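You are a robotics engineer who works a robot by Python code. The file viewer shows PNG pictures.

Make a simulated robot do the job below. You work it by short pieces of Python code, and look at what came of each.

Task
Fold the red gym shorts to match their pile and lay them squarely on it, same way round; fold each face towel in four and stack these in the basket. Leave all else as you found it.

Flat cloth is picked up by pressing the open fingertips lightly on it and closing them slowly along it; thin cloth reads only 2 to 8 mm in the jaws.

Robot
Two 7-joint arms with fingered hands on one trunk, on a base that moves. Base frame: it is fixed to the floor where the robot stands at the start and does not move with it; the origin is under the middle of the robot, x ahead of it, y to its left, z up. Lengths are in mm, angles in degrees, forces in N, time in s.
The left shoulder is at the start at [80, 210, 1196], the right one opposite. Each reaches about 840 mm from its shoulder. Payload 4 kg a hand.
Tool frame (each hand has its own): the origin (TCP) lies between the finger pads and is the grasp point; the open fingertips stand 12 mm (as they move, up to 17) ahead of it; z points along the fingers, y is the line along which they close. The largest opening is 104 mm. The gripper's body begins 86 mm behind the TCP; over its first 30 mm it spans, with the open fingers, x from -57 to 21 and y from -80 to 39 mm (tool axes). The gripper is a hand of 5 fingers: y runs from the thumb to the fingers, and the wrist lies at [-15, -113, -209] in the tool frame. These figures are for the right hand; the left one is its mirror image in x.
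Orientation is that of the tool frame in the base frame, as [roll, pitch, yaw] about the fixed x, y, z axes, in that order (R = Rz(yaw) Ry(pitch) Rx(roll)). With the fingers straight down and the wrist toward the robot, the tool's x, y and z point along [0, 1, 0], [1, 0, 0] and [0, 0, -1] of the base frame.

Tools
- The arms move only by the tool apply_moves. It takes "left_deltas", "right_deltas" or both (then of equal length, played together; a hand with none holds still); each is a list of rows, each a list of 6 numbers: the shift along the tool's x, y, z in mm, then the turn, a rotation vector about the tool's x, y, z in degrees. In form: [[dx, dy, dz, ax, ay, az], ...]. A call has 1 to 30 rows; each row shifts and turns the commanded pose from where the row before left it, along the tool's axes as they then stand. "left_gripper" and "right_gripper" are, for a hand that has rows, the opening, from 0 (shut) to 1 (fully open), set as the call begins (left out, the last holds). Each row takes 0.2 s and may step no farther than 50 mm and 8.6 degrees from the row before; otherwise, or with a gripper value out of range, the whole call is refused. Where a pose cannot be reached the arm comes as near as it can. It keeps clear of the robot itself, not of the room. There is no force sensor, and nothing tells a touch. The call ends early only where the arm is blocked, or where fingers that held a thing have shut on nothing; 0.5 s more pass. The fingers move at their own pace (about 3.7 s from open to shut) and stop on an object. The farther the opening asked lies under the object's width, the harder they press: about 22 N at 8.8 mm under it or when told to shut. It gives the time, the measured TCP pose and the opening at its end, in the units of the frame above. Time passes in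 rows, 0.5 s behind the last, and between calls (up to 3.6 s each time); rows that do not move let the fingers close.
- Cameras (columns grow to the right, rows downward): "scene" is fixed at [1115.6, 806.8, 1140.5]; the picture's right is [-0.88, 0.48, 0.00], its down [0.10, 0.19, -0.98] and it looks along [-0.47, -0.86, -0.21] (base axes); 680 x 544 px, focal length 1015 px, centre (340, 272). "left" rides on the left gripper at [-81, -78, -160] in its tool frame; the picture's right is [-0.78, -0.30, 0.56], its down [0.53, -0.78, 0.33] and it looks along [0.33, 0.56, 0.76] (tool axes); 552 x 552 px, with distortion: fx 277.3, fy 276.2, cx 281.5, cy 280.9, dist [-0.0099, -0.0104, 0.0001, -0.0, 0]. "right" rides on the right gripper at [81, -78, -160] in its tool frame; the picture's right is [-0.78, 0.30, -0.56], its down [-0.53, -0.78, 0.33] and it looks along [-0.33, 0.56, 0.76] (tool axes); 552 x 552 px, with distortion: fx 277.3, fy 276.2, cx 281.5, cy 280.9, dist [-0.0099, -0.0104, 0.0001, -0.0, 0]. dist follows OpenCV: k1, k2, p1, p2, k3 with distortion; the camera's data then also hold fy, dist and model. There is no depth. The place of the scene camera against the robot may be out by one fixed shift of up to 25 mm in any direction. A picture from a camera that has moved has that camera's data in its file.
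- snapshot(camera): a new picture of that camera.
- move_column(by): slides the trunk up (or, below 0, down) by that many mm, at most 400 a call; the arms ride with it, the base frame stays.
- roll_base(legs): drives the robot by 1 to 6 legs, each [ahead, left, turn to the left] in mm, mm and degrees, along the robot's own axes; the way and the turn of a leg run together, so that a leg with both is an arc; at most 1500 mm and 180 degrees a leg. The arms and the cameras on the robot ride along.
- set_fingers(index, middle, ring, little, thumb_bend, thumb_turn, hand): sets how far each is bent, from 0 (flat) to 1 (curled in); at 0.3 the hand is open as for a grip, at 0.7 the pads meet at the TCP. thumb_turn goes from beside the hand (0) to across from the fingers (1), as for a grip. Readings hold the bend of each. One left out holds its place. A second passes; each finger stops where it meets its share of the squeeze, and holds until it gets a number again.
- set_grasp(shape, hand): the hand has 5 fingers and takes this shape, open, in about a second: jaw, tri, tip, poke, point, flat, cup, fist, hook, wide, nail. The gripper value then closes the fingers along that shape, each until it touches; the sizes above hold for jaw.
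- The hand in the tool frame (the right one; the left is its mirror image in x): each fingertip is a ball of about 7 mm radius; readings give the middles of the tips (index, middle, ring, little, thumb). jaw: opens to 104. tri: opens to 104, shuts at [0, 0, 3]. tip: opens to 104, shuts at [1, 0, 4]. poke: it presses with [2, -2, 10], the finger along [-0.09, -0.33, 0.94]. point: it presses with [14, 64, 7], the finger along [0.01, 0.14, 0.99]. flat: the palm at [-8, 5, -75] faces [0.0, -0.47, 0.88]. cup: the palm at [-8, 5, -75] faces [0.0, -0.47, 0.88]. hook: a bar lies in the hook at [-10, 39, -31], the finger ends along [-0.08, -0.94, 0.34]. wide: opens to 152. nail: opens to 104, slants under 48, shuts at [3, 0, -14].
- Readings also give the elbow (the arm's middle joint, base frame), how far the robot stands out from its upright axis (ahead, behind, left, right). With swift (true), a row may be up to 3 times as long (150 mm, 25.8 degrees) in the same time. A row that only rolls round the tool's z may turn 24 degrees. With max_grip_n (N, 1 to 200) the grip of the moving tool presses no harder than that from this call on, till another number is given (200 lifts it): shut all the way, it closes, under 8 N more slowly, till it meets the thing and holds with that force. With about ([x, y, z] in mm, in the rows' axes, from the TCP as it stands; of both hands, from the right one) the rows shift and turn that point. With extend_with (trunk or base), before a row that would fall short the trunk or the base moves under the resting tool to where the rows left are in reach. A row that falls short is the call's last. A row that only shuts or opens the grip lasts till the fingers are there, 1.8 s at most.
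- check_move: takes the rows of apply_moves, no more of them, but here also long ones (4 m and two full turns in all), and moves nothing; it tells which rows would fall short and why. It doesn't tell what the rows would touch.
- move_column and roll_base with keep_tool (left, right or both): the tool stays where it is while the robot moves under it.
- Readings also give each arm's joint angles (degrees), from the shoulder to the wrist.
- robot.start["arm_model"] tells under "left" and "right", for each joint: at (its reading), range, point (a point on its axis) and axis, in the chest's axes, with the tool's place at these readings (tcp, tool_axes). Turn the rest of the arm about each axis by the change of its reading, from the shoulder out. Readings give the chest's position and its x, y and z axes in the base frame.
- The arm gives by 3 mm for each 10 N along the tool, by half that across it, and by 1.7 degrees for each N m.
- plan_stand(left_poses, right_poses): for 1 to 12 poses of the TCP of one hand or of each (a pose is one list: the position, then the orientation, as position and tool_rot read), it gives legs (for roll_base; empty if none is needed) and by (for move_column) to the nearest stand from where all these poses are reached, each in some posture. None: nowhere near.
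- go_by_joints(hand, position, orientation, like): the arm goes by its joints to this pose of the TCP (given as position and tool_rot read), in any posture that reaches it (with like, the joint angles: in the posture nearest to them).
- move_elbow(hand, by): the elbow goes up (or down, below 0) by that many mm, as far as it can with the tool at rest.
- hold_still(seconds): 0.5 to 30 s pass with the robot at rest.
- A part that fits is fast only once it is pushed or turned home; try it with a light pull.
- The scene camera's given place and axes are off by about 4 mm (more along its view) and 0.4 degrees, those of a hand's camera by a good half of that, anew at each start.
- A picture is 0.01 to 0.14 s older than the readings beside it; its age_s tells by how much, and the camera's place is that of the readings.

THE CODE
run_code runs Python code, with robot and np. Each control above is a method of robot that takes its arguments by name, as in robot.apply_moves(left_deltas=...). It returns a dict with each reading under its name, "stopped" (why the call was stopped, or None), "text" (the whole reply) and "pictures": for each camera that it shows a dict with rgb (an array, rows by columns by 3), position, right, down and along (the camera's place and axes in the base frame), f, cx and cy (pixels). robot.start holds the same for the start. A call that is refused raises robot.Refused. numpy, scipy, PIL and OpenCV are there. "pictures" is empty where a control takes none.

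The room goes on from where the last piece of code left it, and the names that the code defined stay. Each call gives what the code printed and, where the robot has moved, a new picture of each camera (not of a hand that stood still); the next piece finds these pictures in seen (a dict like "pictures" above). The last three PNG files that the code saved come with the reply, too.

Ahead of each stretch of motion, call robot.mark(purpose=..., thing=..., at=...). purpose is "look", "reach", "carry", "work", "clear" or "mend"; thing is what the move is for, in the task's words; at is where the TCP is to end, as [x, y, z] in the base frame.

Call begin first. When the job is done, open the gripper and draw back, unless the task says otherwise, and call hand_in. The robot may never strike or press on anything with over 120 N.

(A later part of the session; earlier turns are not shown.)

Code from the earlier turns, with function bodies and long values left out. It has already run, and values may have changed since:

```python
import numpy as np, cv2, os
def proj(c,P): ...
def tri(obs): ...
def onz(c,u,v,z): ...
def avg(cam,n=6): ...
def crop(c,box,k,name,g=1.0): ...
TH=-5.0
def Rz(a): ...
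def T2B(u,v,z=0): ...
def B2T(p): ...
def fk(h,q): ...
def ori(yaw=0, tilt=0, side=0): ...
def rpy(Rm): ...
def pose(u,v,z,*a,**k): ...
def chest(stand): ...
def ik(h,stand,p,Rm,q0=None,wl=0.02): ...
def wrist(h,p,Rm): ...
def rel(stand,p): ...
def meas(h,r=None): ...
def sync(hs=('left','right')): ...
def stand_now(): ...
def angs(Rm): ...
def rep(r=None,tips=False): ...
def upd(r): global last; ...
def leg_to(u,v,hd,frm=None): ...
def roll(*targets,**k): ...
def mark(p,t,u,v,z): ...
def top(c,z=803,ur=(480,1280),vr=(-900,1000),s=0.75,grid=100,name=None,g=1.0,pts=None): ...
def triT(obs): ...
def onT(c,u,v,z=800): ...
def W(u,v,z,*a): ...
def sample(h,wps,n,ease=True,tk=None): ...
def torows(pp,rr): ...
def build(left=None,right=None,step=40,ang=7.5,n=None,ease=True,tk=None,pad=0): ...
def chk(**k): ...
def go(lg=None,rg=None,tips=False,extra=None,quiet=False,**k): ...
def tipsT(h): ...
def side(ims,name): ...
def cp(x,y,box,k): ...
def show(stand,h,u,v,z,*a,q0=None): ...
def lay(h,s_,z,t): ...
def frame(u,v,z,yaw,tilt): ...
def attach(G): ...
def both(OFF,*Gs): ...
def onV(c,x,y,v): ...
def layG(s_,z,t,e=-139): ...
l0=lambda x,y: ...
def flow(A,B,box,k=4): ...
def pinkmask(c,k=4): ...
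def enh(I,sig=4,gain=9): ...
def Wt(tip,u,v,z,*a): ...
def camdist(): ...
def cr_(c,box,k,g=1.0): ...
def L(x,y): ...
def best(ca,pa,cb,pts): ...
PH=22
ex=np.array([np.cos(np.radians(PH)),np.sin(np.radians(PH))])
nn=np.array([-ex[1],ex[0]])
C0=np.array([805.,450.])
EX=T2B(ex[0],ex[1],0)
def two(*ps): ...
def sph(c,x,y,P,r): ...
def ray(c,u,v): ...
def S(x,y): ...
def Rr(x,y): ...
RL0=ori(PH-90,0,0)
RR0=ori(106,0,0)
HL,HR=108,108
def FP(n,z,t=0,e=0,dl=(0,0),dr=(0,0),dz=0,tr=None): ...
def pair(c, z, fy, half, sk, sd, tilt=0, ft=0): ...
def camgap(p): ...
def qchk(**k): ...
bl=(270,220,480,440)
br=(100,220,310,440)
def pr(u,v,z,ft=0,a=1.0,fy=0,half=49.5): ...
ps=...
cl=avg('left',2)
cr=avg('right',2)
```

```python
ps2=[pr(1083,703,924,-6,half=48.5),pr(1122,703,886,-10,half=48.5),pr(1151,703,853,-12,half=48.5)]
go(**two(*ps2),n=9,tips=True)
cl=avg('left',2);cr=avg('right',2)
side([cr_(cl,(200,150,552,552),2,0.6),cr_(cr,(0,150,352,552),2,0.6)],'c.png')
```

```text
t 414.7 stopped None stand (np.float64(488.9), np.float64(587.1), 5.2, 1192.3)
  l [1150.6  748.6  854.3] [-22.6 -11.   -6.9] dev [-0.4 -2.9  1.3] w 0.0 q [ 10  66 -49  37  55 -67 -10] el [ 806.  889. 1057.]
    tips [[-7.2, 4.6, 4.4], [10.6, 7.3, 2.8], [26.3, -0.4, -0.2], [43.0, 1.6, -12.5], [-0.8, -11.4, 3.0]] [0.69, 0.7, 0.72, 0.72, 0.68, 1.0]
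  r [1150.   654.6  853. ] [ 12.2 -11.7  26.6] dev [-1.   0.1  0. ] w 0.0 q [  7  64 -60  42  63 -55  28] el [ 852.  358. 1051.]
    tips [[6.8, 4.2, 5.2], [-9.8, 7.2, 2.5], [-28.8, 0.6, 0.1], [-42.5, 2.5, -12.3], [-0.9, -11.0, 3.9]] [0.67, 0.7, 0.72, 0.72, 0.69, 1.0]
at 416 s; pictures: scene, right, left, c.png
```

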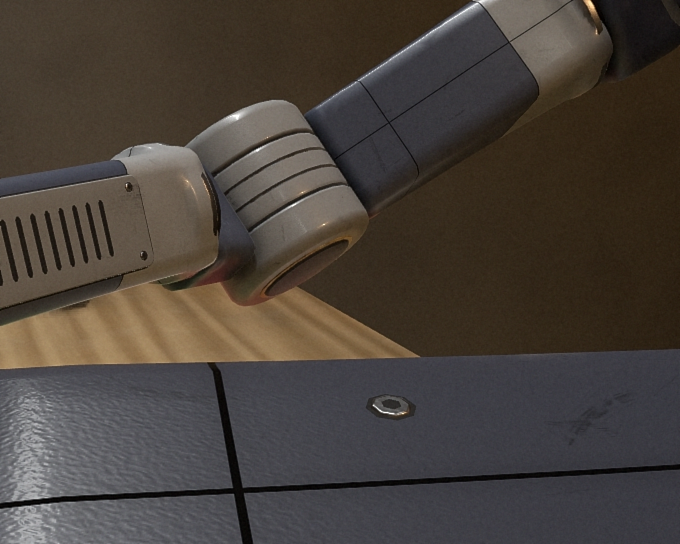

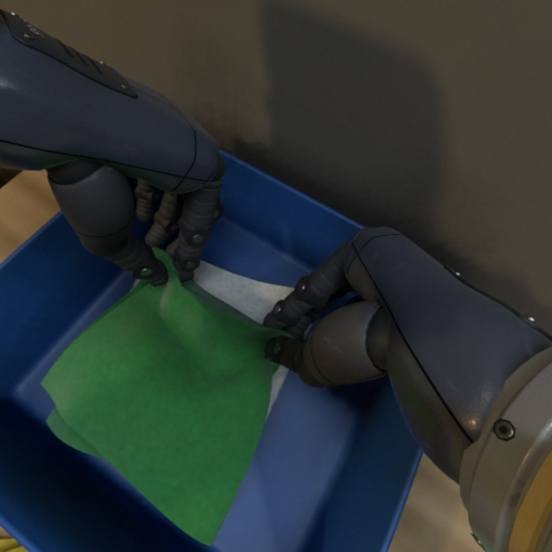

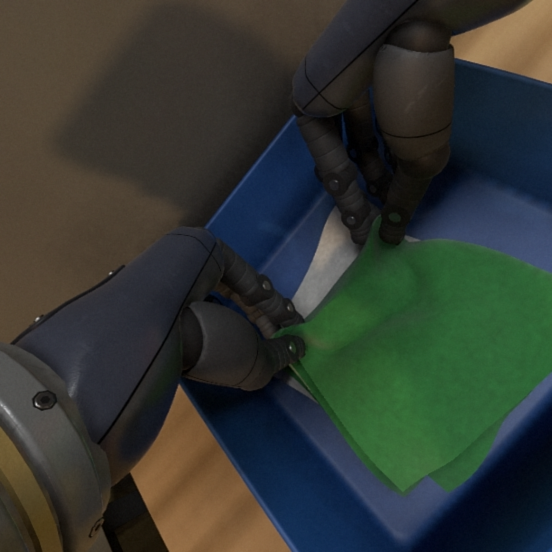

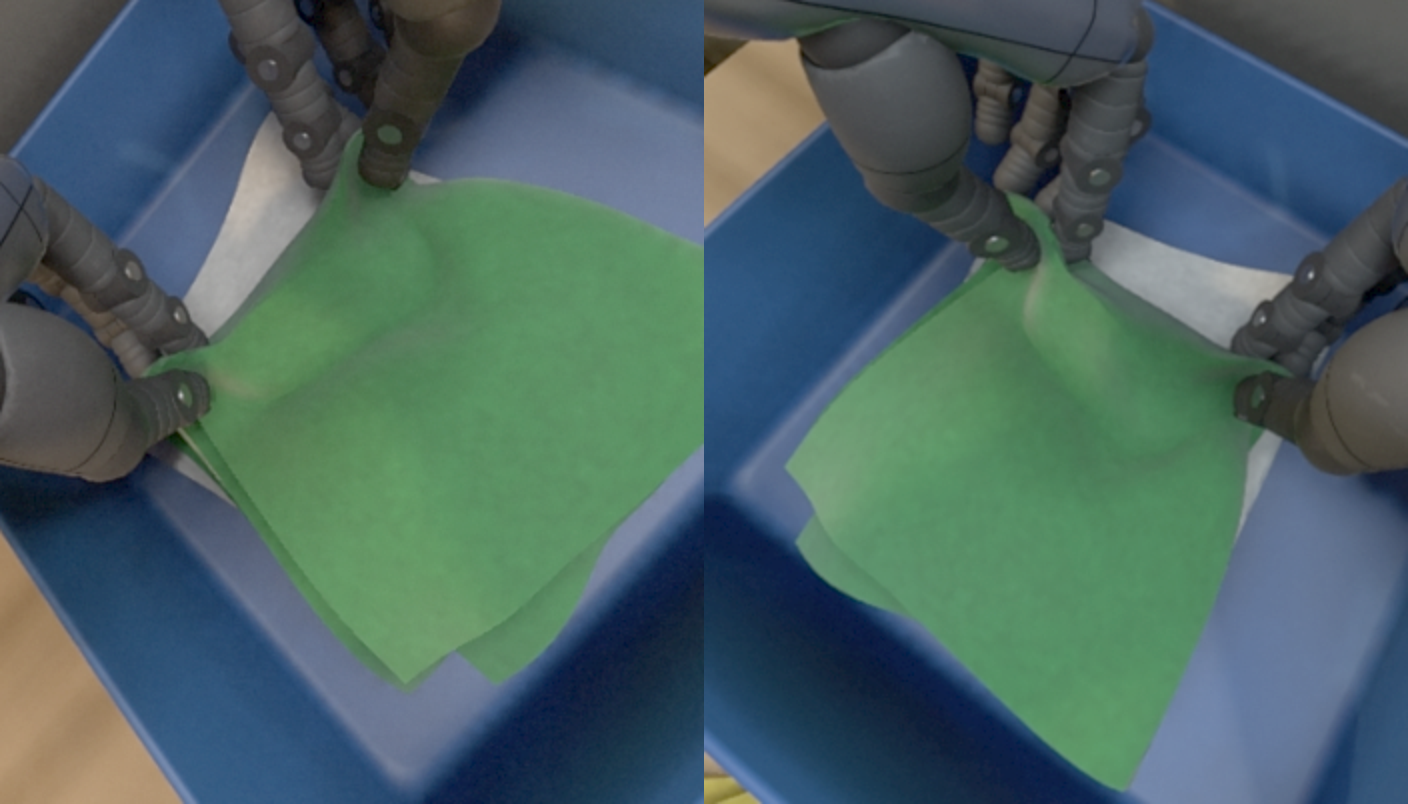

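```python
cl=avg('left',4);cr=avg('right',4)
side([top(cl,830,(990,1250),(560,830),3,20,g=0.6),top(cr,830,(990,1250),(560,830),3,20,g=0.6)],'c.png')
print(triT([(cl,404,491),(cr,41,383)]),triT([(cl,449,492),(cr,47,421)]))
```

```text
(array([1038.2,  772.5,  832.1]), [1.0, 1.0]) (array([1020. ,  755.8,  823.6]), [1.0, 1.0])
at 416 s; pictures: c.png
```

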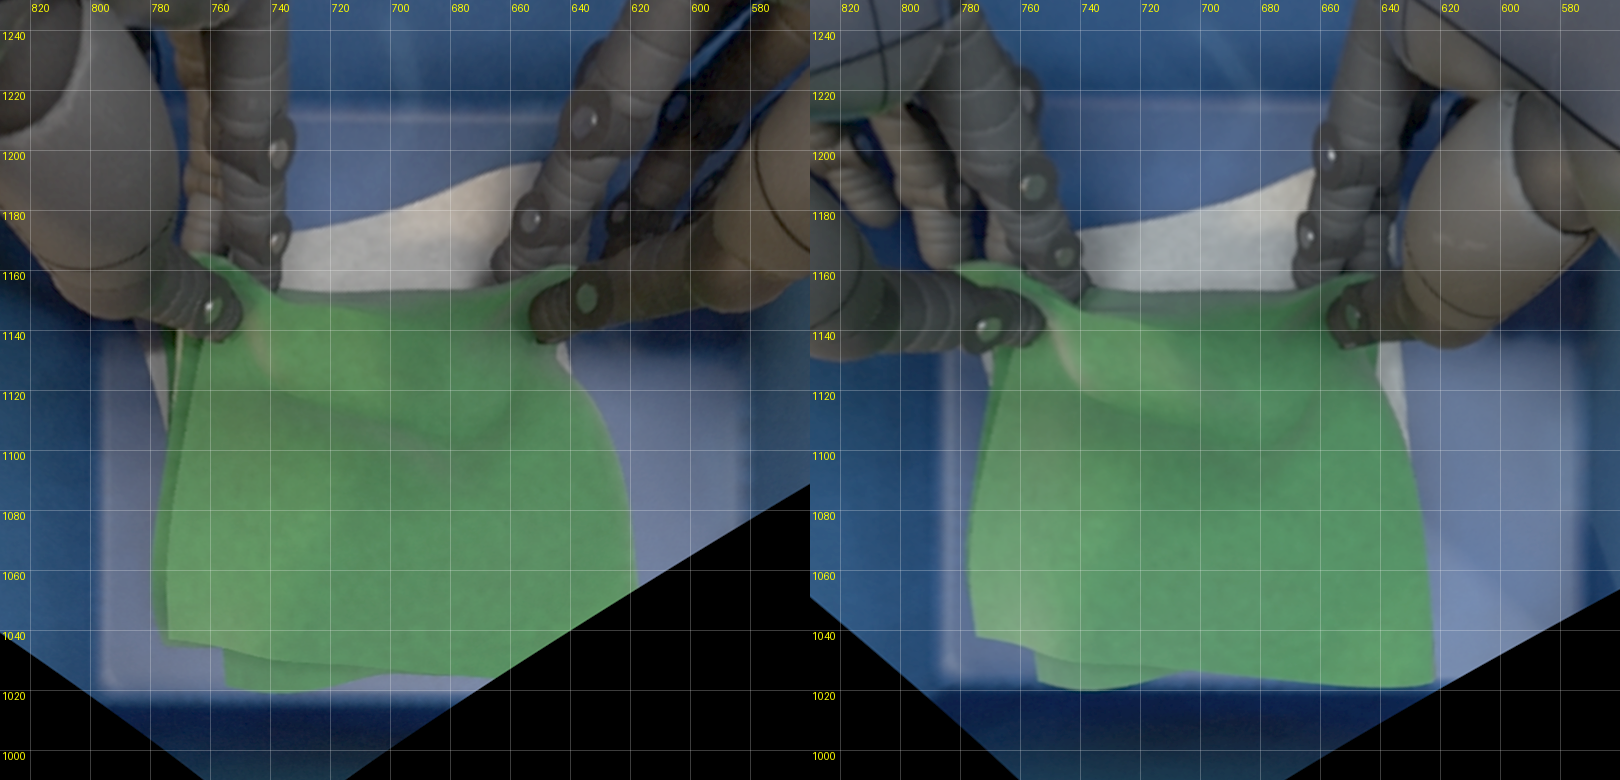

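```python
mark('clear','green face towel',1100,690,1000)
go(**two(pr(1151,703,856,-12,half=48.5)),n=2,pad=3,lg=0.2,rg=0.2,quiet=True)
go(**two(pr(1158,703,885,-12,half=49),pr(1150,700,930,-6,half=52),pr(1090,690,1000,0,half=62)),n=9,tips=False)
cl=avg('left',3);cr=avg('right',3)
side([top(cl,835,(990,1250),(560,830),3,20,g=0.6),top(cr,835,(990,1250),(560,830),3,20,g=0.6)],'c.png')
```

```text
t 420.4 stopped None stand (np.float64(488.9), np.float64(587.1), 5.2, 1193.5)
  l [1088.6  750.4 1001.5] [-21.7  -0.   -1.9] dev [-1.4 -1.6  1.5] w 22.3 q [ 26  65 -51  79  50 -82   8] el [ 772.  954. 1058.]
  r [1088.9  626.8 1000.7] [11.8  0.1 24.1] dev [-1.1 -1.2  0.7] w 18.3 q [ 25  67 -63  83  53 -69  49] el [ 840.  276. 1070.]
at 420 s; pictures: scene, right, left, c.png
```

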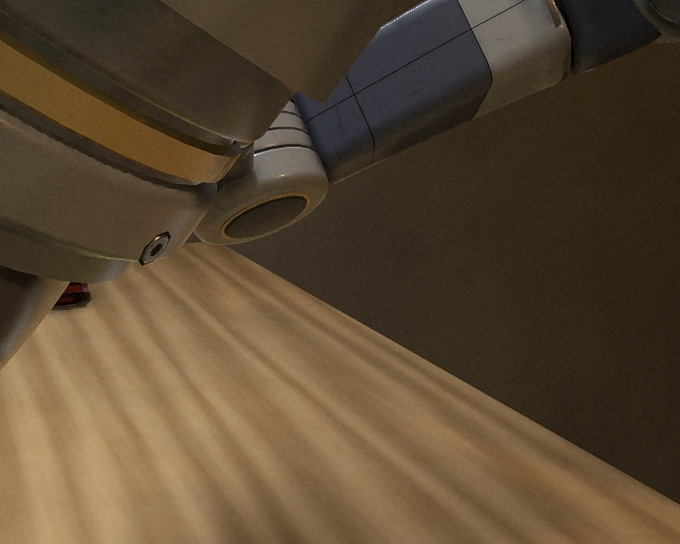

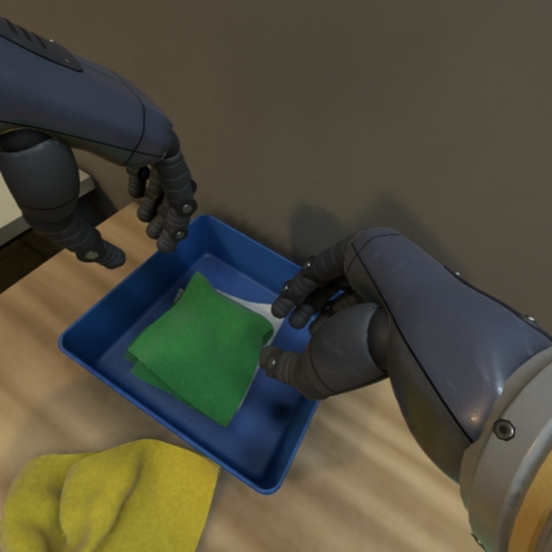

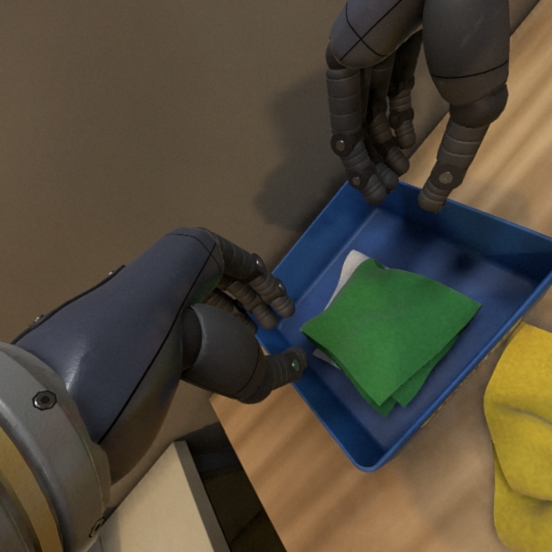

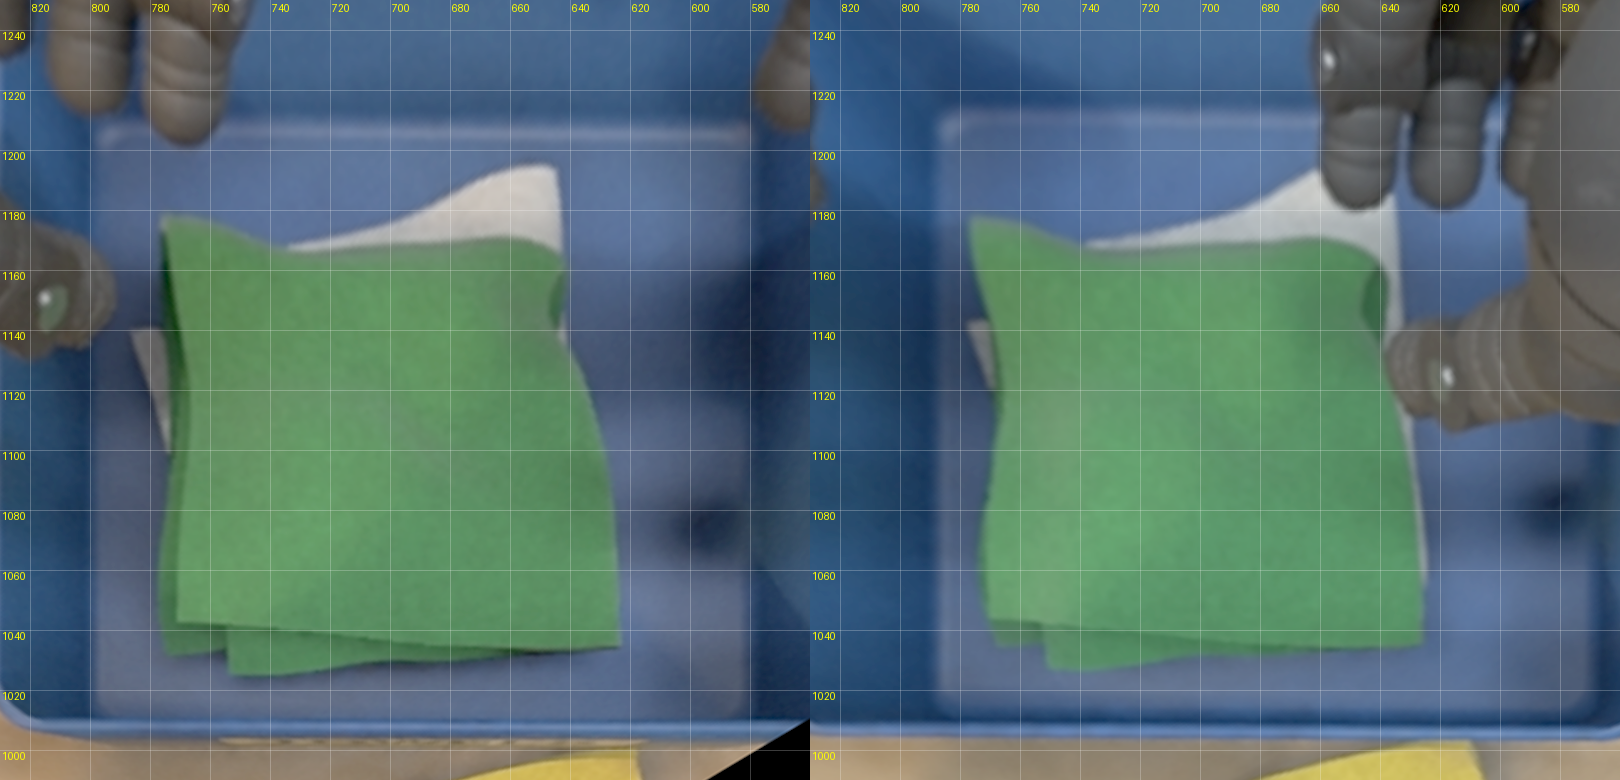

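```python
Y0=(cl,cr)
mark('reach','yellow face towel',775,635,830)
roll((345,490,0))
cl=avg('left',4);cr=avg('right',4)
side([top(cl,806,(680,1040),(530,850),2.4,20,g=0.8),top(cr,806,(680,1040),(530,850),2.4,20,g=0.8)],'c.png')
```

```text
t 422.5 stopped None stand (np.float64(347.2), np.float64(491.7), 0.0, 1193.5)
  l [ 960.6  598.8 1001.2] [-26.8  -0.1  -1.9] dev [0. 0. 0.] w 22.3 q [ 26  66 -51  79  51 -82   8] el [ 663.  830. 1058.]
  r [ 949.4  476.1 1000.7] [ 6.8  0.1 24.2] dev [0. 0. 0.] w 18.3 q [ 25  67 -63  83  53 -69  49] el [ 671.  149. 1070.]
at 422 s; pictures: scene, right, left, c.png
```

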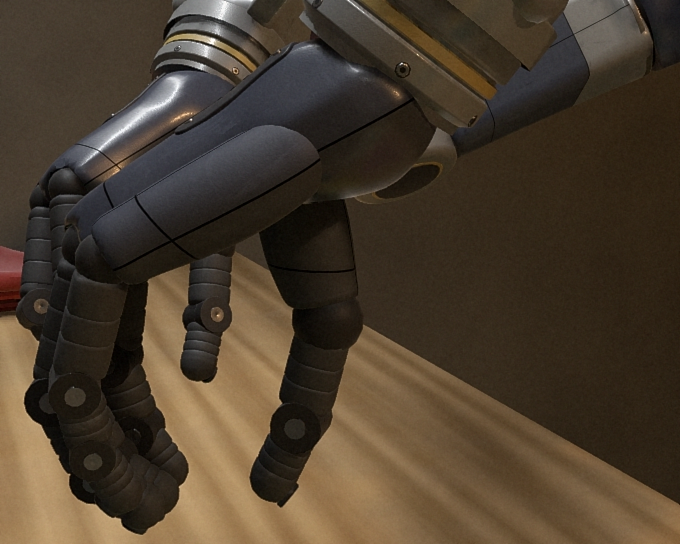

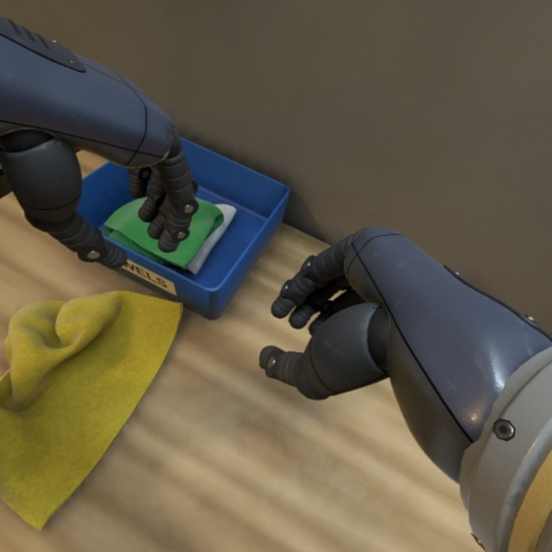

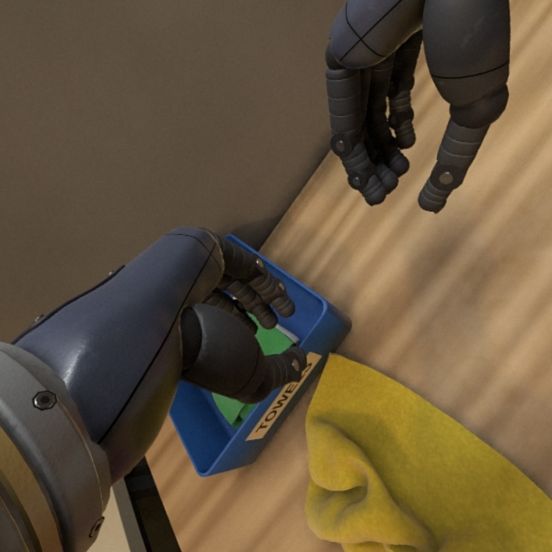

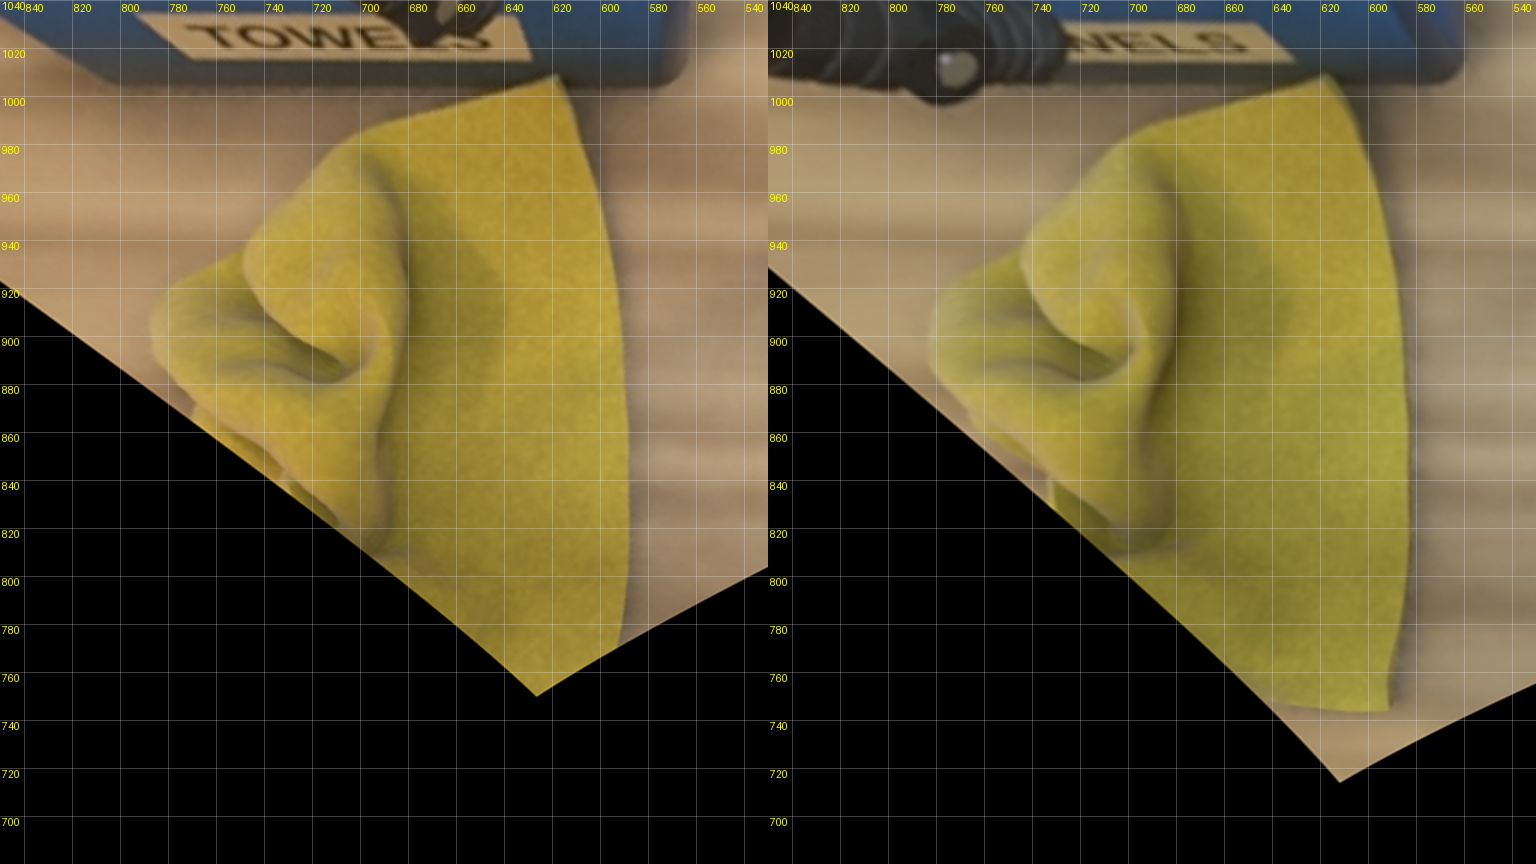

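```python
k=dict(left=[W(935,610,935,-85,0,0)],right=[W(830,530,935,55,0,8),W(772,622,862,90,0,0)],n=12)
rr=chk(**k)
if 'every row' in rr['text']:
    go(**k,lg=0.45,rg=0.45)
    cl=avg('left',4);cr=avg('right',4)
    side([top(cl,808,(680,1040),(530,850),2.4,20,g=0.8),top(cr,808,(680,1040),(530,850),2.4,20,g=0.8)],'c.png')
```

```text
16 rows: every row is in reach
left fingertips at the last pose, as now bent (base frame): [[979.0, 508.0, 931.0], [996.0, 509.0, 931.0], [1012.0, 508.0, 935.0], [1027.0, 506.0, 947.0], [985.0, 545.0, 932.0]]
right fingertips at the last pose, as now bent (base frame): [[819.0, 569.0, 857.0], [836.0, 568.0, 857.0], [853.0, 568.0, 860.0], [867.0, 568.0, 873.0], [822.0, 534.0, 858.0]]
t 426.2 stopped None stand (np.float64(347.2), np.float64(491.8), 0.0, 1194.0)
  l [935.2 610.8 935.3] [-84.8   0.3   0.1] dev [0.2 0.8 0.3] w 46.8 q [ 24  65 -50  56  80 -89 -64] el [ 666.  822. 1056.]
  r [771.8 622.1 861.9] [90.2  0.  -0.1] dev [-0.2  0.1 -0.1] w 43.7 q [  7  60 -79  79  74 -60 -27] el [ 684.  226. 1042.]
at 426 s; pictures: scene, right, left, c.png
```

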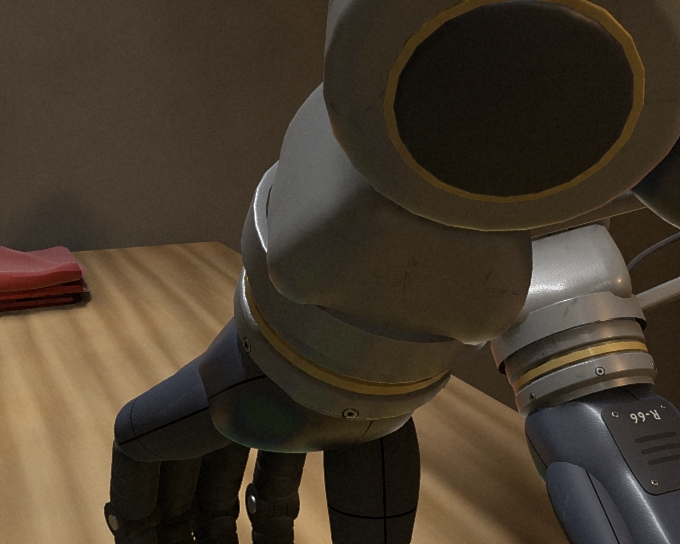

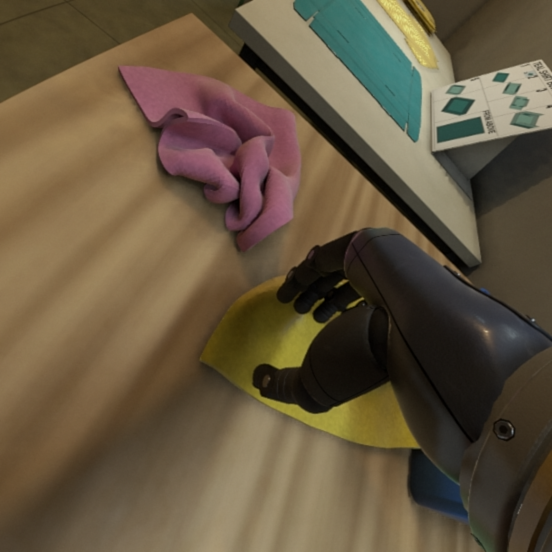

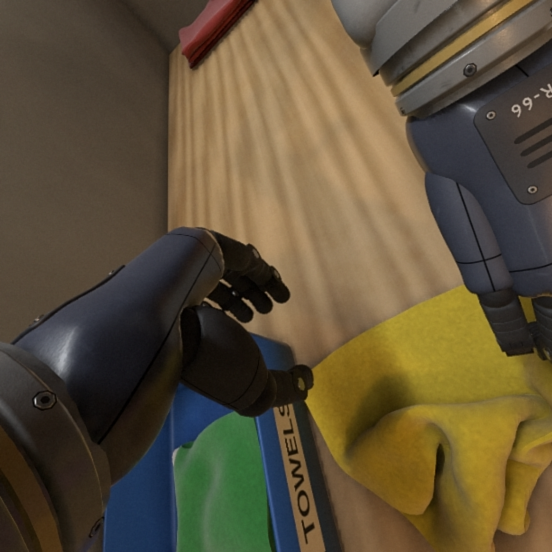

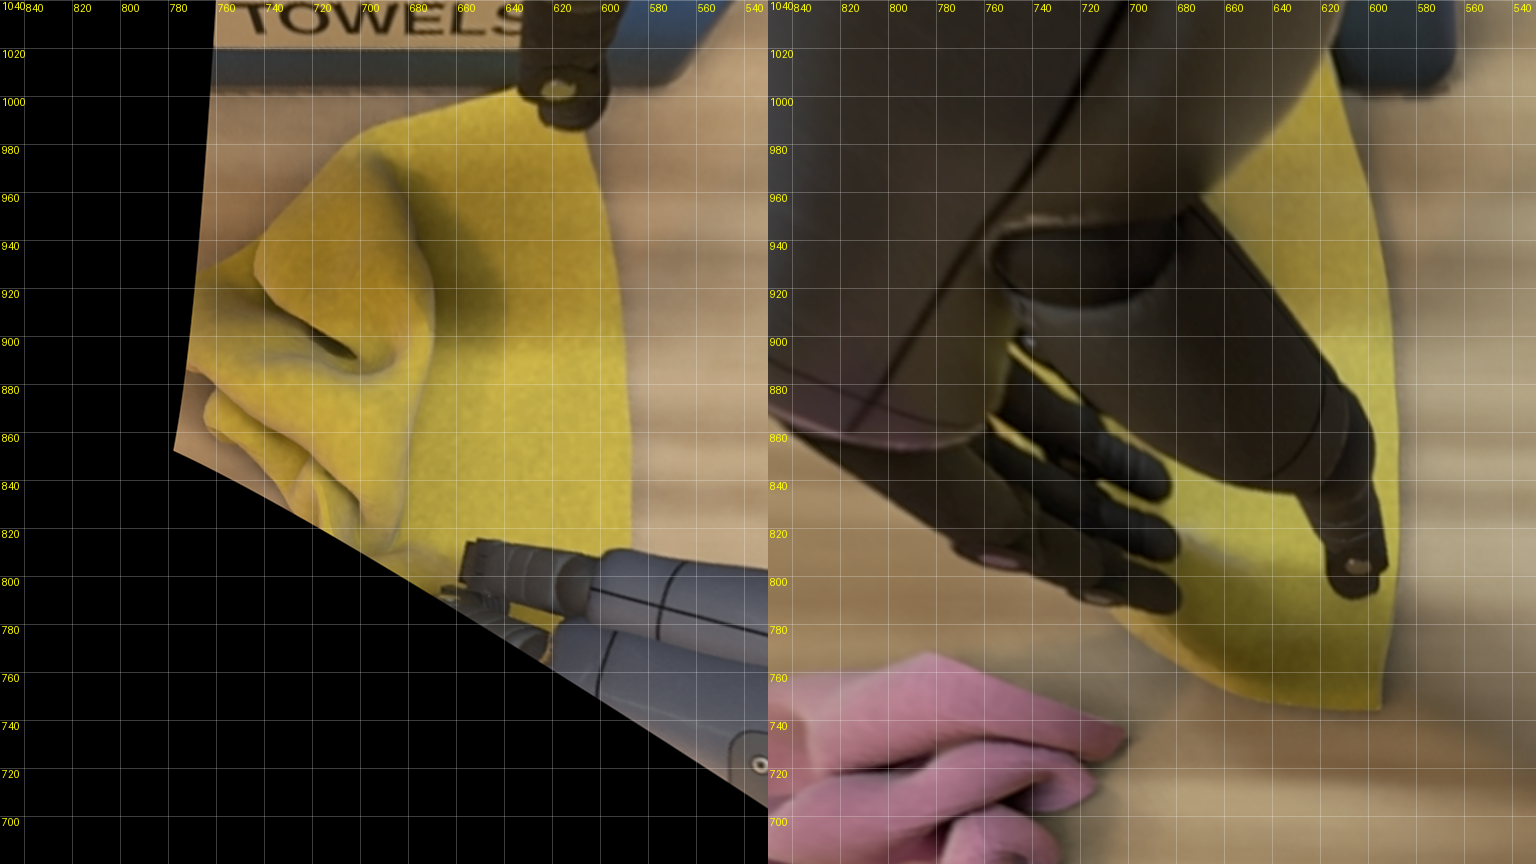

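```python
go(right=[W(774,633,812,90,0,0)],n=4,tips=True)
go(right=[W(774,633,811.5,90,0,0)],n=2,pad=5,rg=0,quiet=True)
mark('work','yellow face towel, draw clear of the basket',715,580,826)
go(right=[W(770,628,824,90,0,0),W(715,580,826,95,0,0)],left=[W(915,590,915,-82,0,0)],n=7,tips=True)
cl=avg('left',4);cr=avg('right',4)
side([top(cl,808,(660,1020),(480,800),2.4,20,g=0.8),cr_(cr,(130,200,450,490),3,0.7)],'c.png')
```

```text
t 427.4 stopped None stand (np.float64(347.2), np.float64(491.8), 0.0, 1194.1)
  l [934.7 610.6 935.8] [-84.8   0.3   0.2] dev [-0.3  0.6  0.8] w 46.8 q [ 24  65 -50  57  80 -89 -64] el [ 666.  822. 1056.]
    tips [[-6.0, 29.8, 4.2], [10.8, 30.6, 4.0], [27.7, 31.0, -0.2], [41.6, 33.2, -11.7], [-0.5, -31.8, 3.3]] [0.52, 0.52, 0.52, 0.52, 0.51, 1.0]
  r [774.  633.7 814.5] [90.1  0.2 -0.2] dev [0.  0.7 2.5] w 44.0 q [  4  56 -80  72  72 -55 -31] el [ 674.  241. 1023.]
    tips [[6.4, 30.1, 4.2], [-12.1, 29.7, 4.1], [-28.0, 30.6, 1.6], [-42.0, 33.3, -12.6], [0.8, -31.9, 3.1]] [0.53, 0.52, 0.52, 0.52, 0.53, 1.0]
t 434.0 stopped None stand (np.float64(347.2), np.float64(491.8), 0.0, 1193.2)
  l [915.3 590.8 915.8] [-81.9   0.1   0. ] dev [0.3 0.8 0.8] w 46.8 q [ 26  60 -51  64  76 -86 -57] el [ 651.  822. 1032.]
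    tips [[-6.0, 29.8, 4.2], [10.8, 30.6, 4.0], [27.7, 31.0, -0.2], [41.6, 33.2, -11.7], [-0.5, -31.8, 3.3]] [0.52, 0.52, 0.52, 0.52, 0.51, 1.0]
  r [715.8 579.7 825.6] [94.8 -0.   0. ] dev [ 0.8 -0.3 -0.4] w 0.0 q [ 19  52 -87  91  69 -60 -30] el [ 647.  182. 1009.]
    tips [[5.9, 5.3, 5.2], [-10.8, 4.7, 4.1], [-28.0, -1.5, -0.2], [-42.9, 0.9, -11.8], [1.0, -12.9, 3.2]] [0.67, 0.7, 0.72, 0.72, 0.68, 1.0]
at 434 s; pictures: scene, right, left, c.png
```

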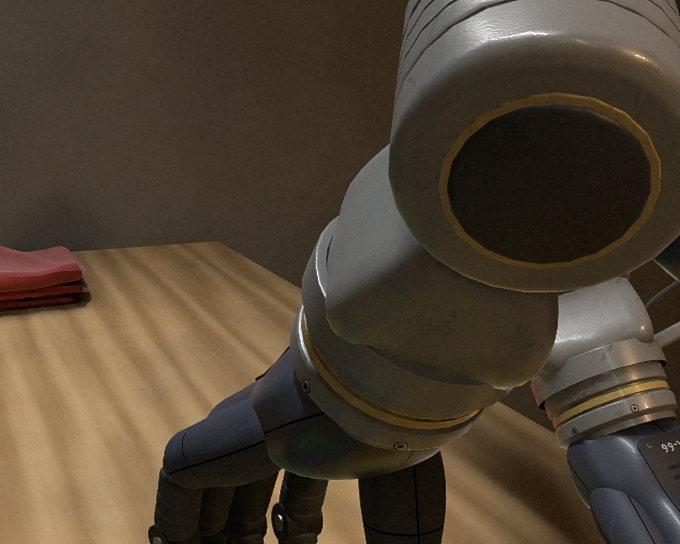

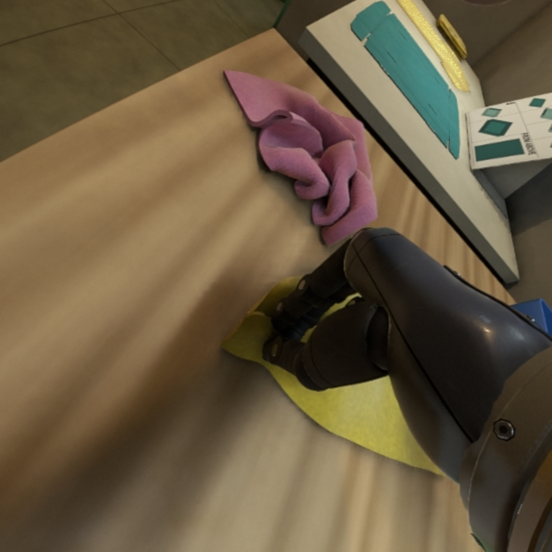

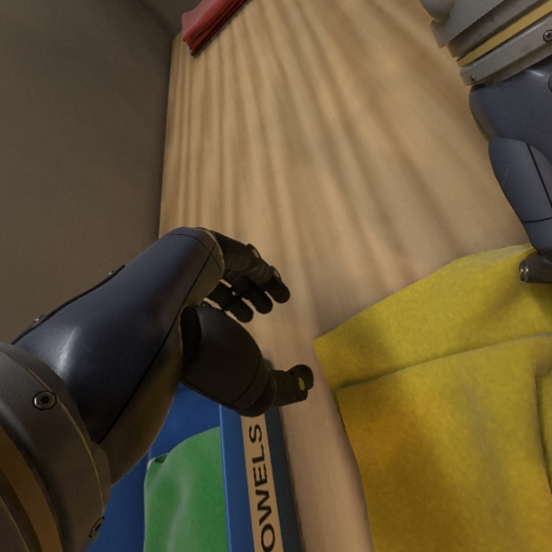

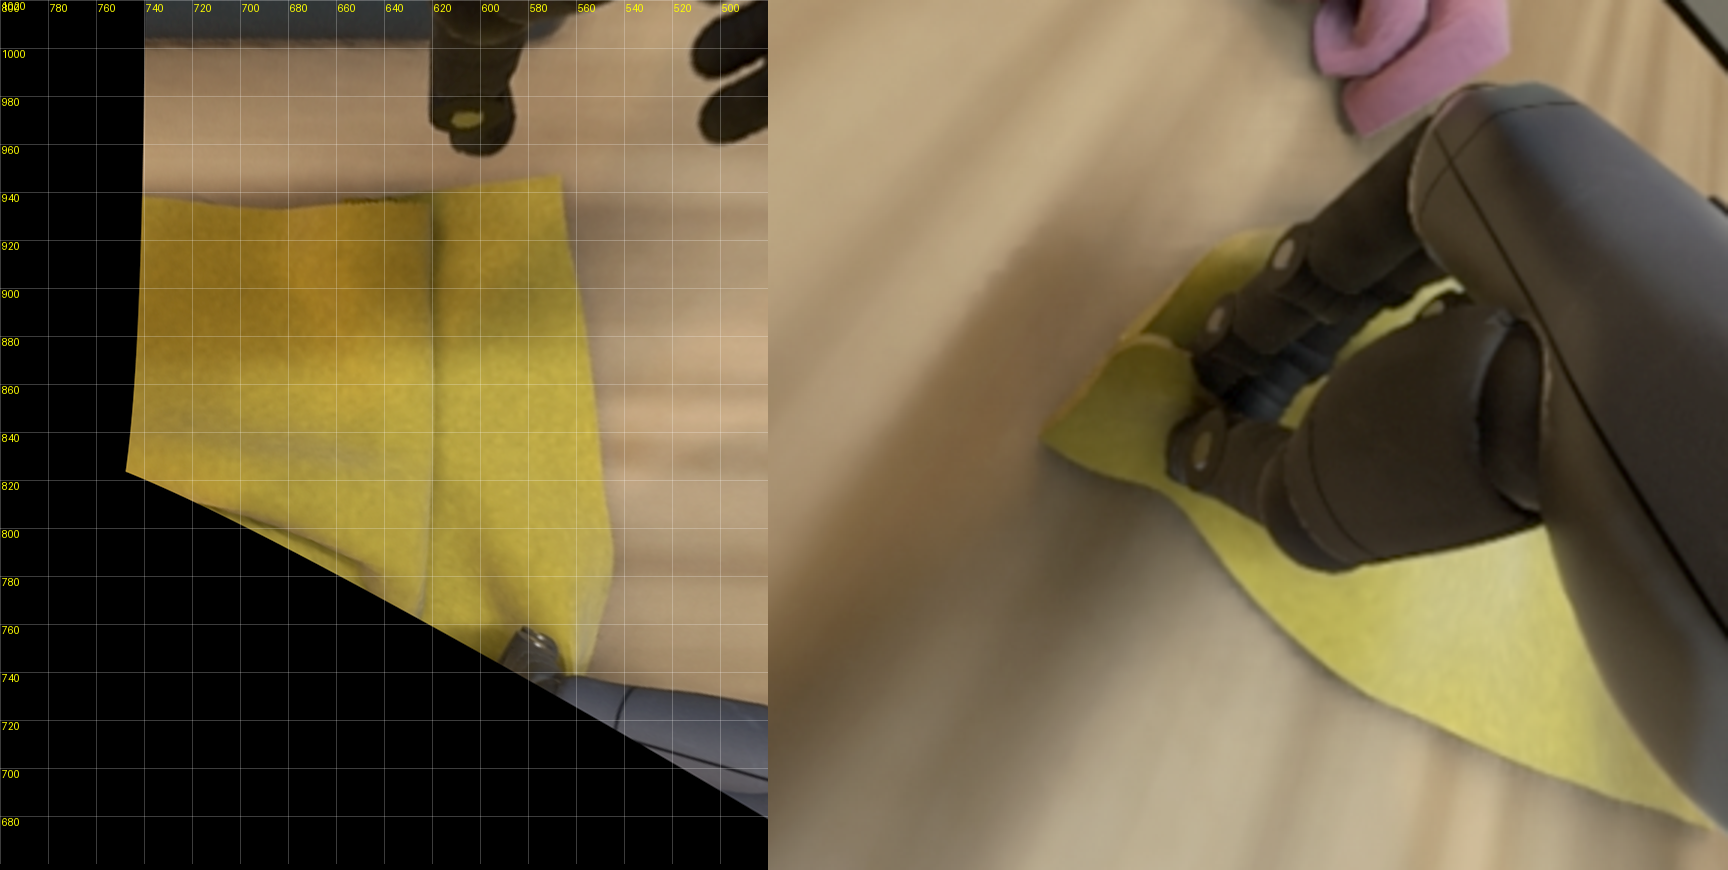

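```python
mark('reach','yellow face towel, far corner',910,593,812)
k=dict(left=[W(911,591,840,-50,0,0),W(910,593,812,-48,0,0)],n=7,tk=[0,.65,1])
rr=qchk(**k)
if 'every row' in rr['text']:
    go(**k,lg=0.38,tips=True)
    go(left=[W(910,593,811.5,-48,0,0)],n=2,pad=4,lg=0,quiet=True)
    go(left=[W(910,590,860,-48,0,0)],right=[W(715,578,860,92,0,0)],n=4,tips=True)
    cl=avg('left',2);cr=avg('right',2)
    side([cr_(cl,(180,200,552,552),2,0.7),cr_(cr,(130,200,500,552),2,0.7)],'c.png')
```

```text
t 436.3 stopped None stand (np.float64(347.2), np.float64(491.8), 0.0, 1193.1)
  l [910.2 593.2 814.4] [-47.9   0.2   0.1] dev [0.2 0.2 2.4] w 40.0 q [ 33  41 -58  76  50 -65 -27] el [578. 816. 959.]
    tips [[-6.2, 25.6, 3.9], [11.0, 25.7, 4.8], [28.0, 27.7, -0.6], [42.1, 29.3, -11.9], [1.1, -28.2, 3.3]] [0.56, 0.55, 0.55, 0.55, 0.54, 1.0]
  r [715.2 579.5 825.3] [94.8 -0.  -0.1] dev [ 0.2 -0.5 -0.7] w 0.0 q [ 19  52 -87  90  69 -60 -30] el [ 646.  182. 1008.]
    tips [[5.9, 5.3, 5.2], [-10.8, 4.7, 4.1], [-28.0, -1.5, -0.2], [-42.9, 0.9, -11.8], [1.0, -12.9, 3.2]] [0.67, 0.7, 0.72, 0.72, 0.68, 1.0]
t 441.7 stopped None stand (np.float64(347.2), np.float64(491.8), 0.0, 1194.1)
  l [910.  589.9 859.9] [-48.    0.1   0. ] dev [ 0.  -0.1 -0.1] w 0.0 q [ 32  45 -56  81  51 -71 -22] el [593. 820. 973.]
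    tips [[-6.5, 5.4, 5.2], [11.2, 2.5, 3.6], [28.2, 0.2, 0.5], [42.5, 1.7, -12.1], [1.4, -8.6, 3.8]] [0.68, 0.71, 0.72, 0.72, 0.7, 1.0]
  r [715.6 577.3 859.1] [91.9  0.1  0.1] dev [ 0.6 -0.7 -0.9] w 0.0 q [ 20  55 -85  95  69 -62 -23] el [ 654.  178. 1022.]
    tips [[5.9, 5.3, 5.2], [-10.8, 4.7, 4.1], [-28.0, -1.5, -0.2], [-42.9, 0.9, -11.8], [1.0, -12.9, 3.2]] [0.67, 0.7, 0.72, 0.72, 0.68, 1.0]
at 442 s; pictures: scene, right, left, c.png
```

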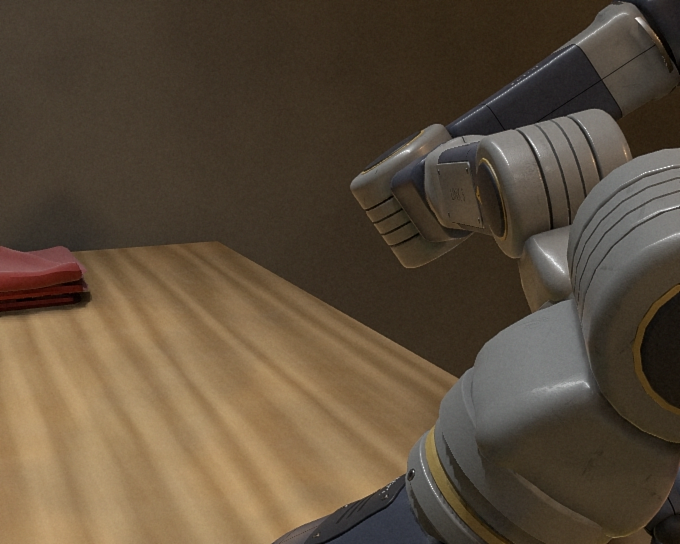

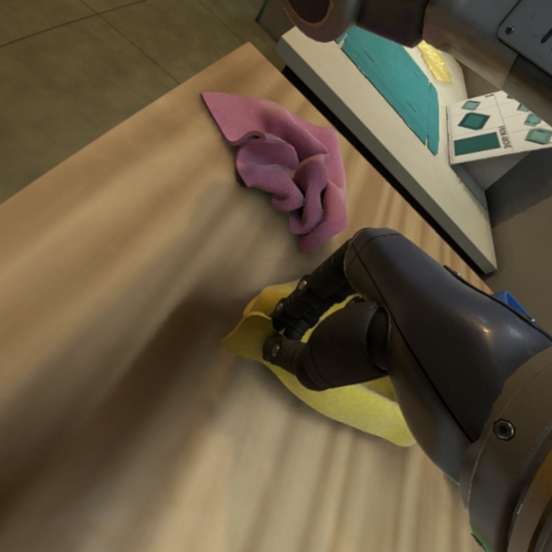

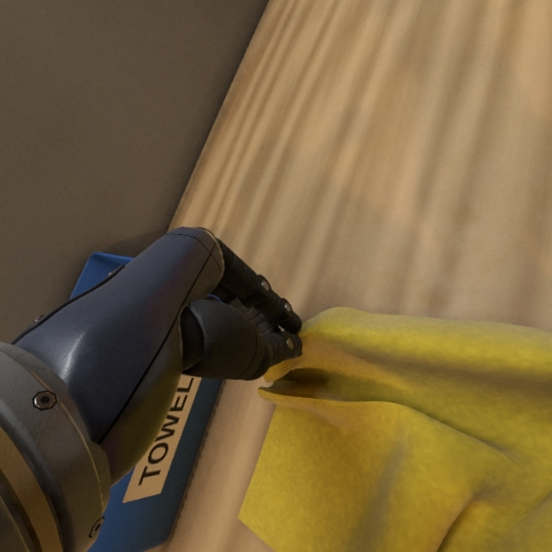

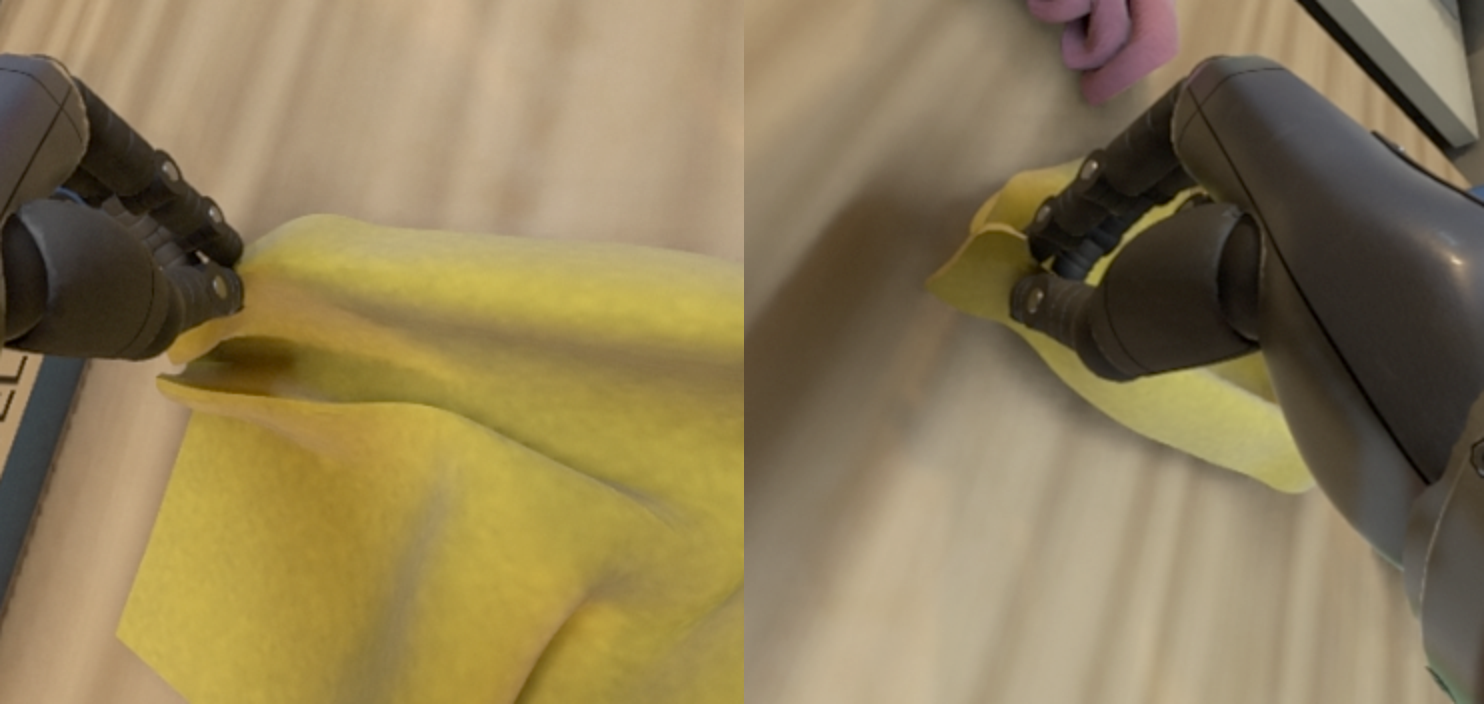

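```python
def setframe(ph,c,hl,hr,yl,yr):
    global PH,ex,nn,EX,C0,HL,HR,RL0,RR0
    PH=ph;ex=np.array([np.cos(np.radians(PH)),np.sin(np.radians(PH))]);nn=np.array([-ex[1],ex[0]]);EX=T2B(ex[0],ex[1],0)
    C0=np.array(c,float);HL,HR=hl,hr;RL0=ori(yl,0,0);RR0=ori(yr,0,0)
setframe(10,(825,390),99,99,-45,98)
mark('work','yellow face towel, spread',825,390,1070)
k=dict(**two(FP(170,960),FP(100,1055),FP(0,1070)),n=14)
rr=chk(**k)
if 'every row' in rr['text']:
    go(**k,tips=True)
```

```text
14 rows: every row is in reach
left fingertips at the last pose, as now bent (base frame): [[953.0, 318.0, 1065.0], [965.0, 330.0, 1066.0], [976.0, 343.0, 1070.0], [989.0, 351.0, 1082.0], [949.0, 333.0, 1066.0]]
right fingertips at the last pose, as now bent (base frame): [[751.0, 312.0, 1065.0], [768.0, 313.0, 1066.0], [786.0, 308.0, 1070.0], [801.0, 311.0, 1082.0], [758.0, 295.0, 1066.0]]
t 445.7 stopped None stand (np.float64(347.2), np.float64(491.8), 0.0, 1192.8)
  l [ 922.6  407.2 1069.9] [-45.1   0.    0. ] dev [ 0.1  0.  -0.1] w 0.0 q [  0  78 -49  69  54 -84   8] el [ 719.  715. 1117.]
    tips [[-6.5, 5.4, 5.2], [11.2, 2.5, 3.6], [28.2, 0.2, 0.5], [42.5, 1.7, -12.1], [1.3, -7.8, 4.2]] [0.67, 0.71, 0.72, 0.72, 0.7, 1.0]
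  r [ 728.2  372.2 1070.1] [98.1 -0.3 -0.1] dev [ 0.7 -0.6  0.1] w 0.0 q [ 45  75 -56 104 107 -98 -37] el [ 619.   63. 1103.]
    tips [[5.9, 5.3, 5.2], [-10.8, 4.7, 4.1], [-28.0, -1.5, -0.2], [-42.9, 0.9, -11.8], [1.0, -12.9, 3.2]] [0.67, 0.7, 0.72, 0.72, 0.68, 1.0]
at 446 s; pictures: scene, right, left
```

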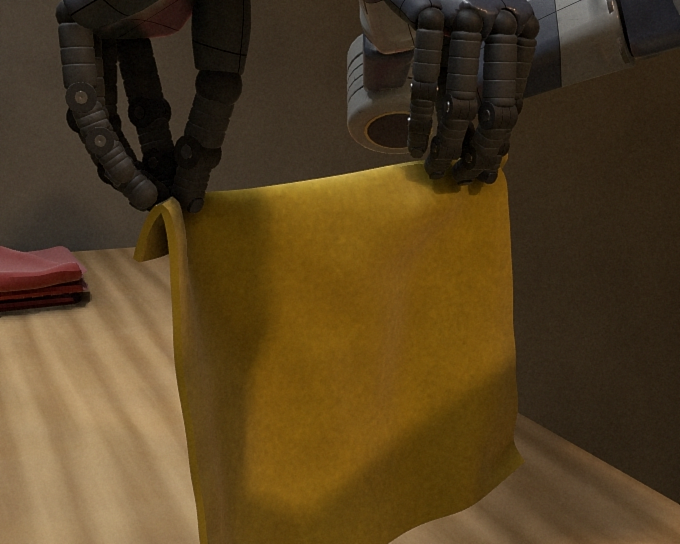

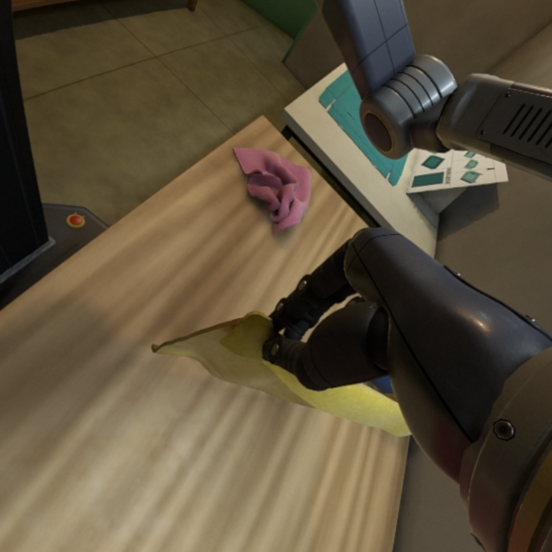

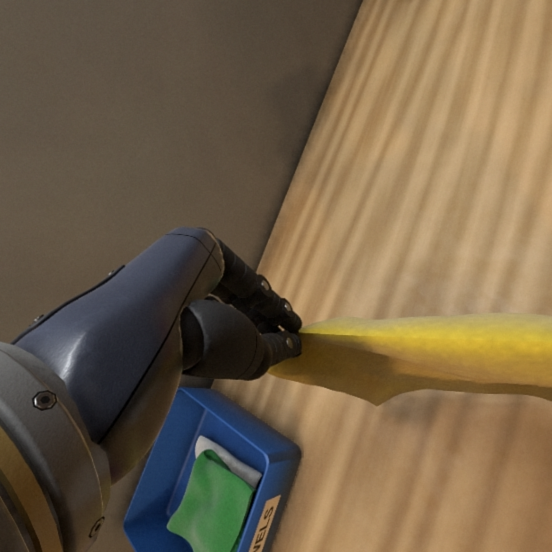

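```python
cl=avg('left',2);cr=avg('right',2);cs=avg('scene',2)
side([cr_(cs,(100,130,560,544),2,0.6),cr_(cr,(130,290,330,420),4,0.6)],'c.png')
print(triT([(cs,522,461),(cr,152,348)]))
```

```text
(array([677.8, 362.4, 872.6]), [4.7, 4.7])
at 447 s; pictures: c.png
```

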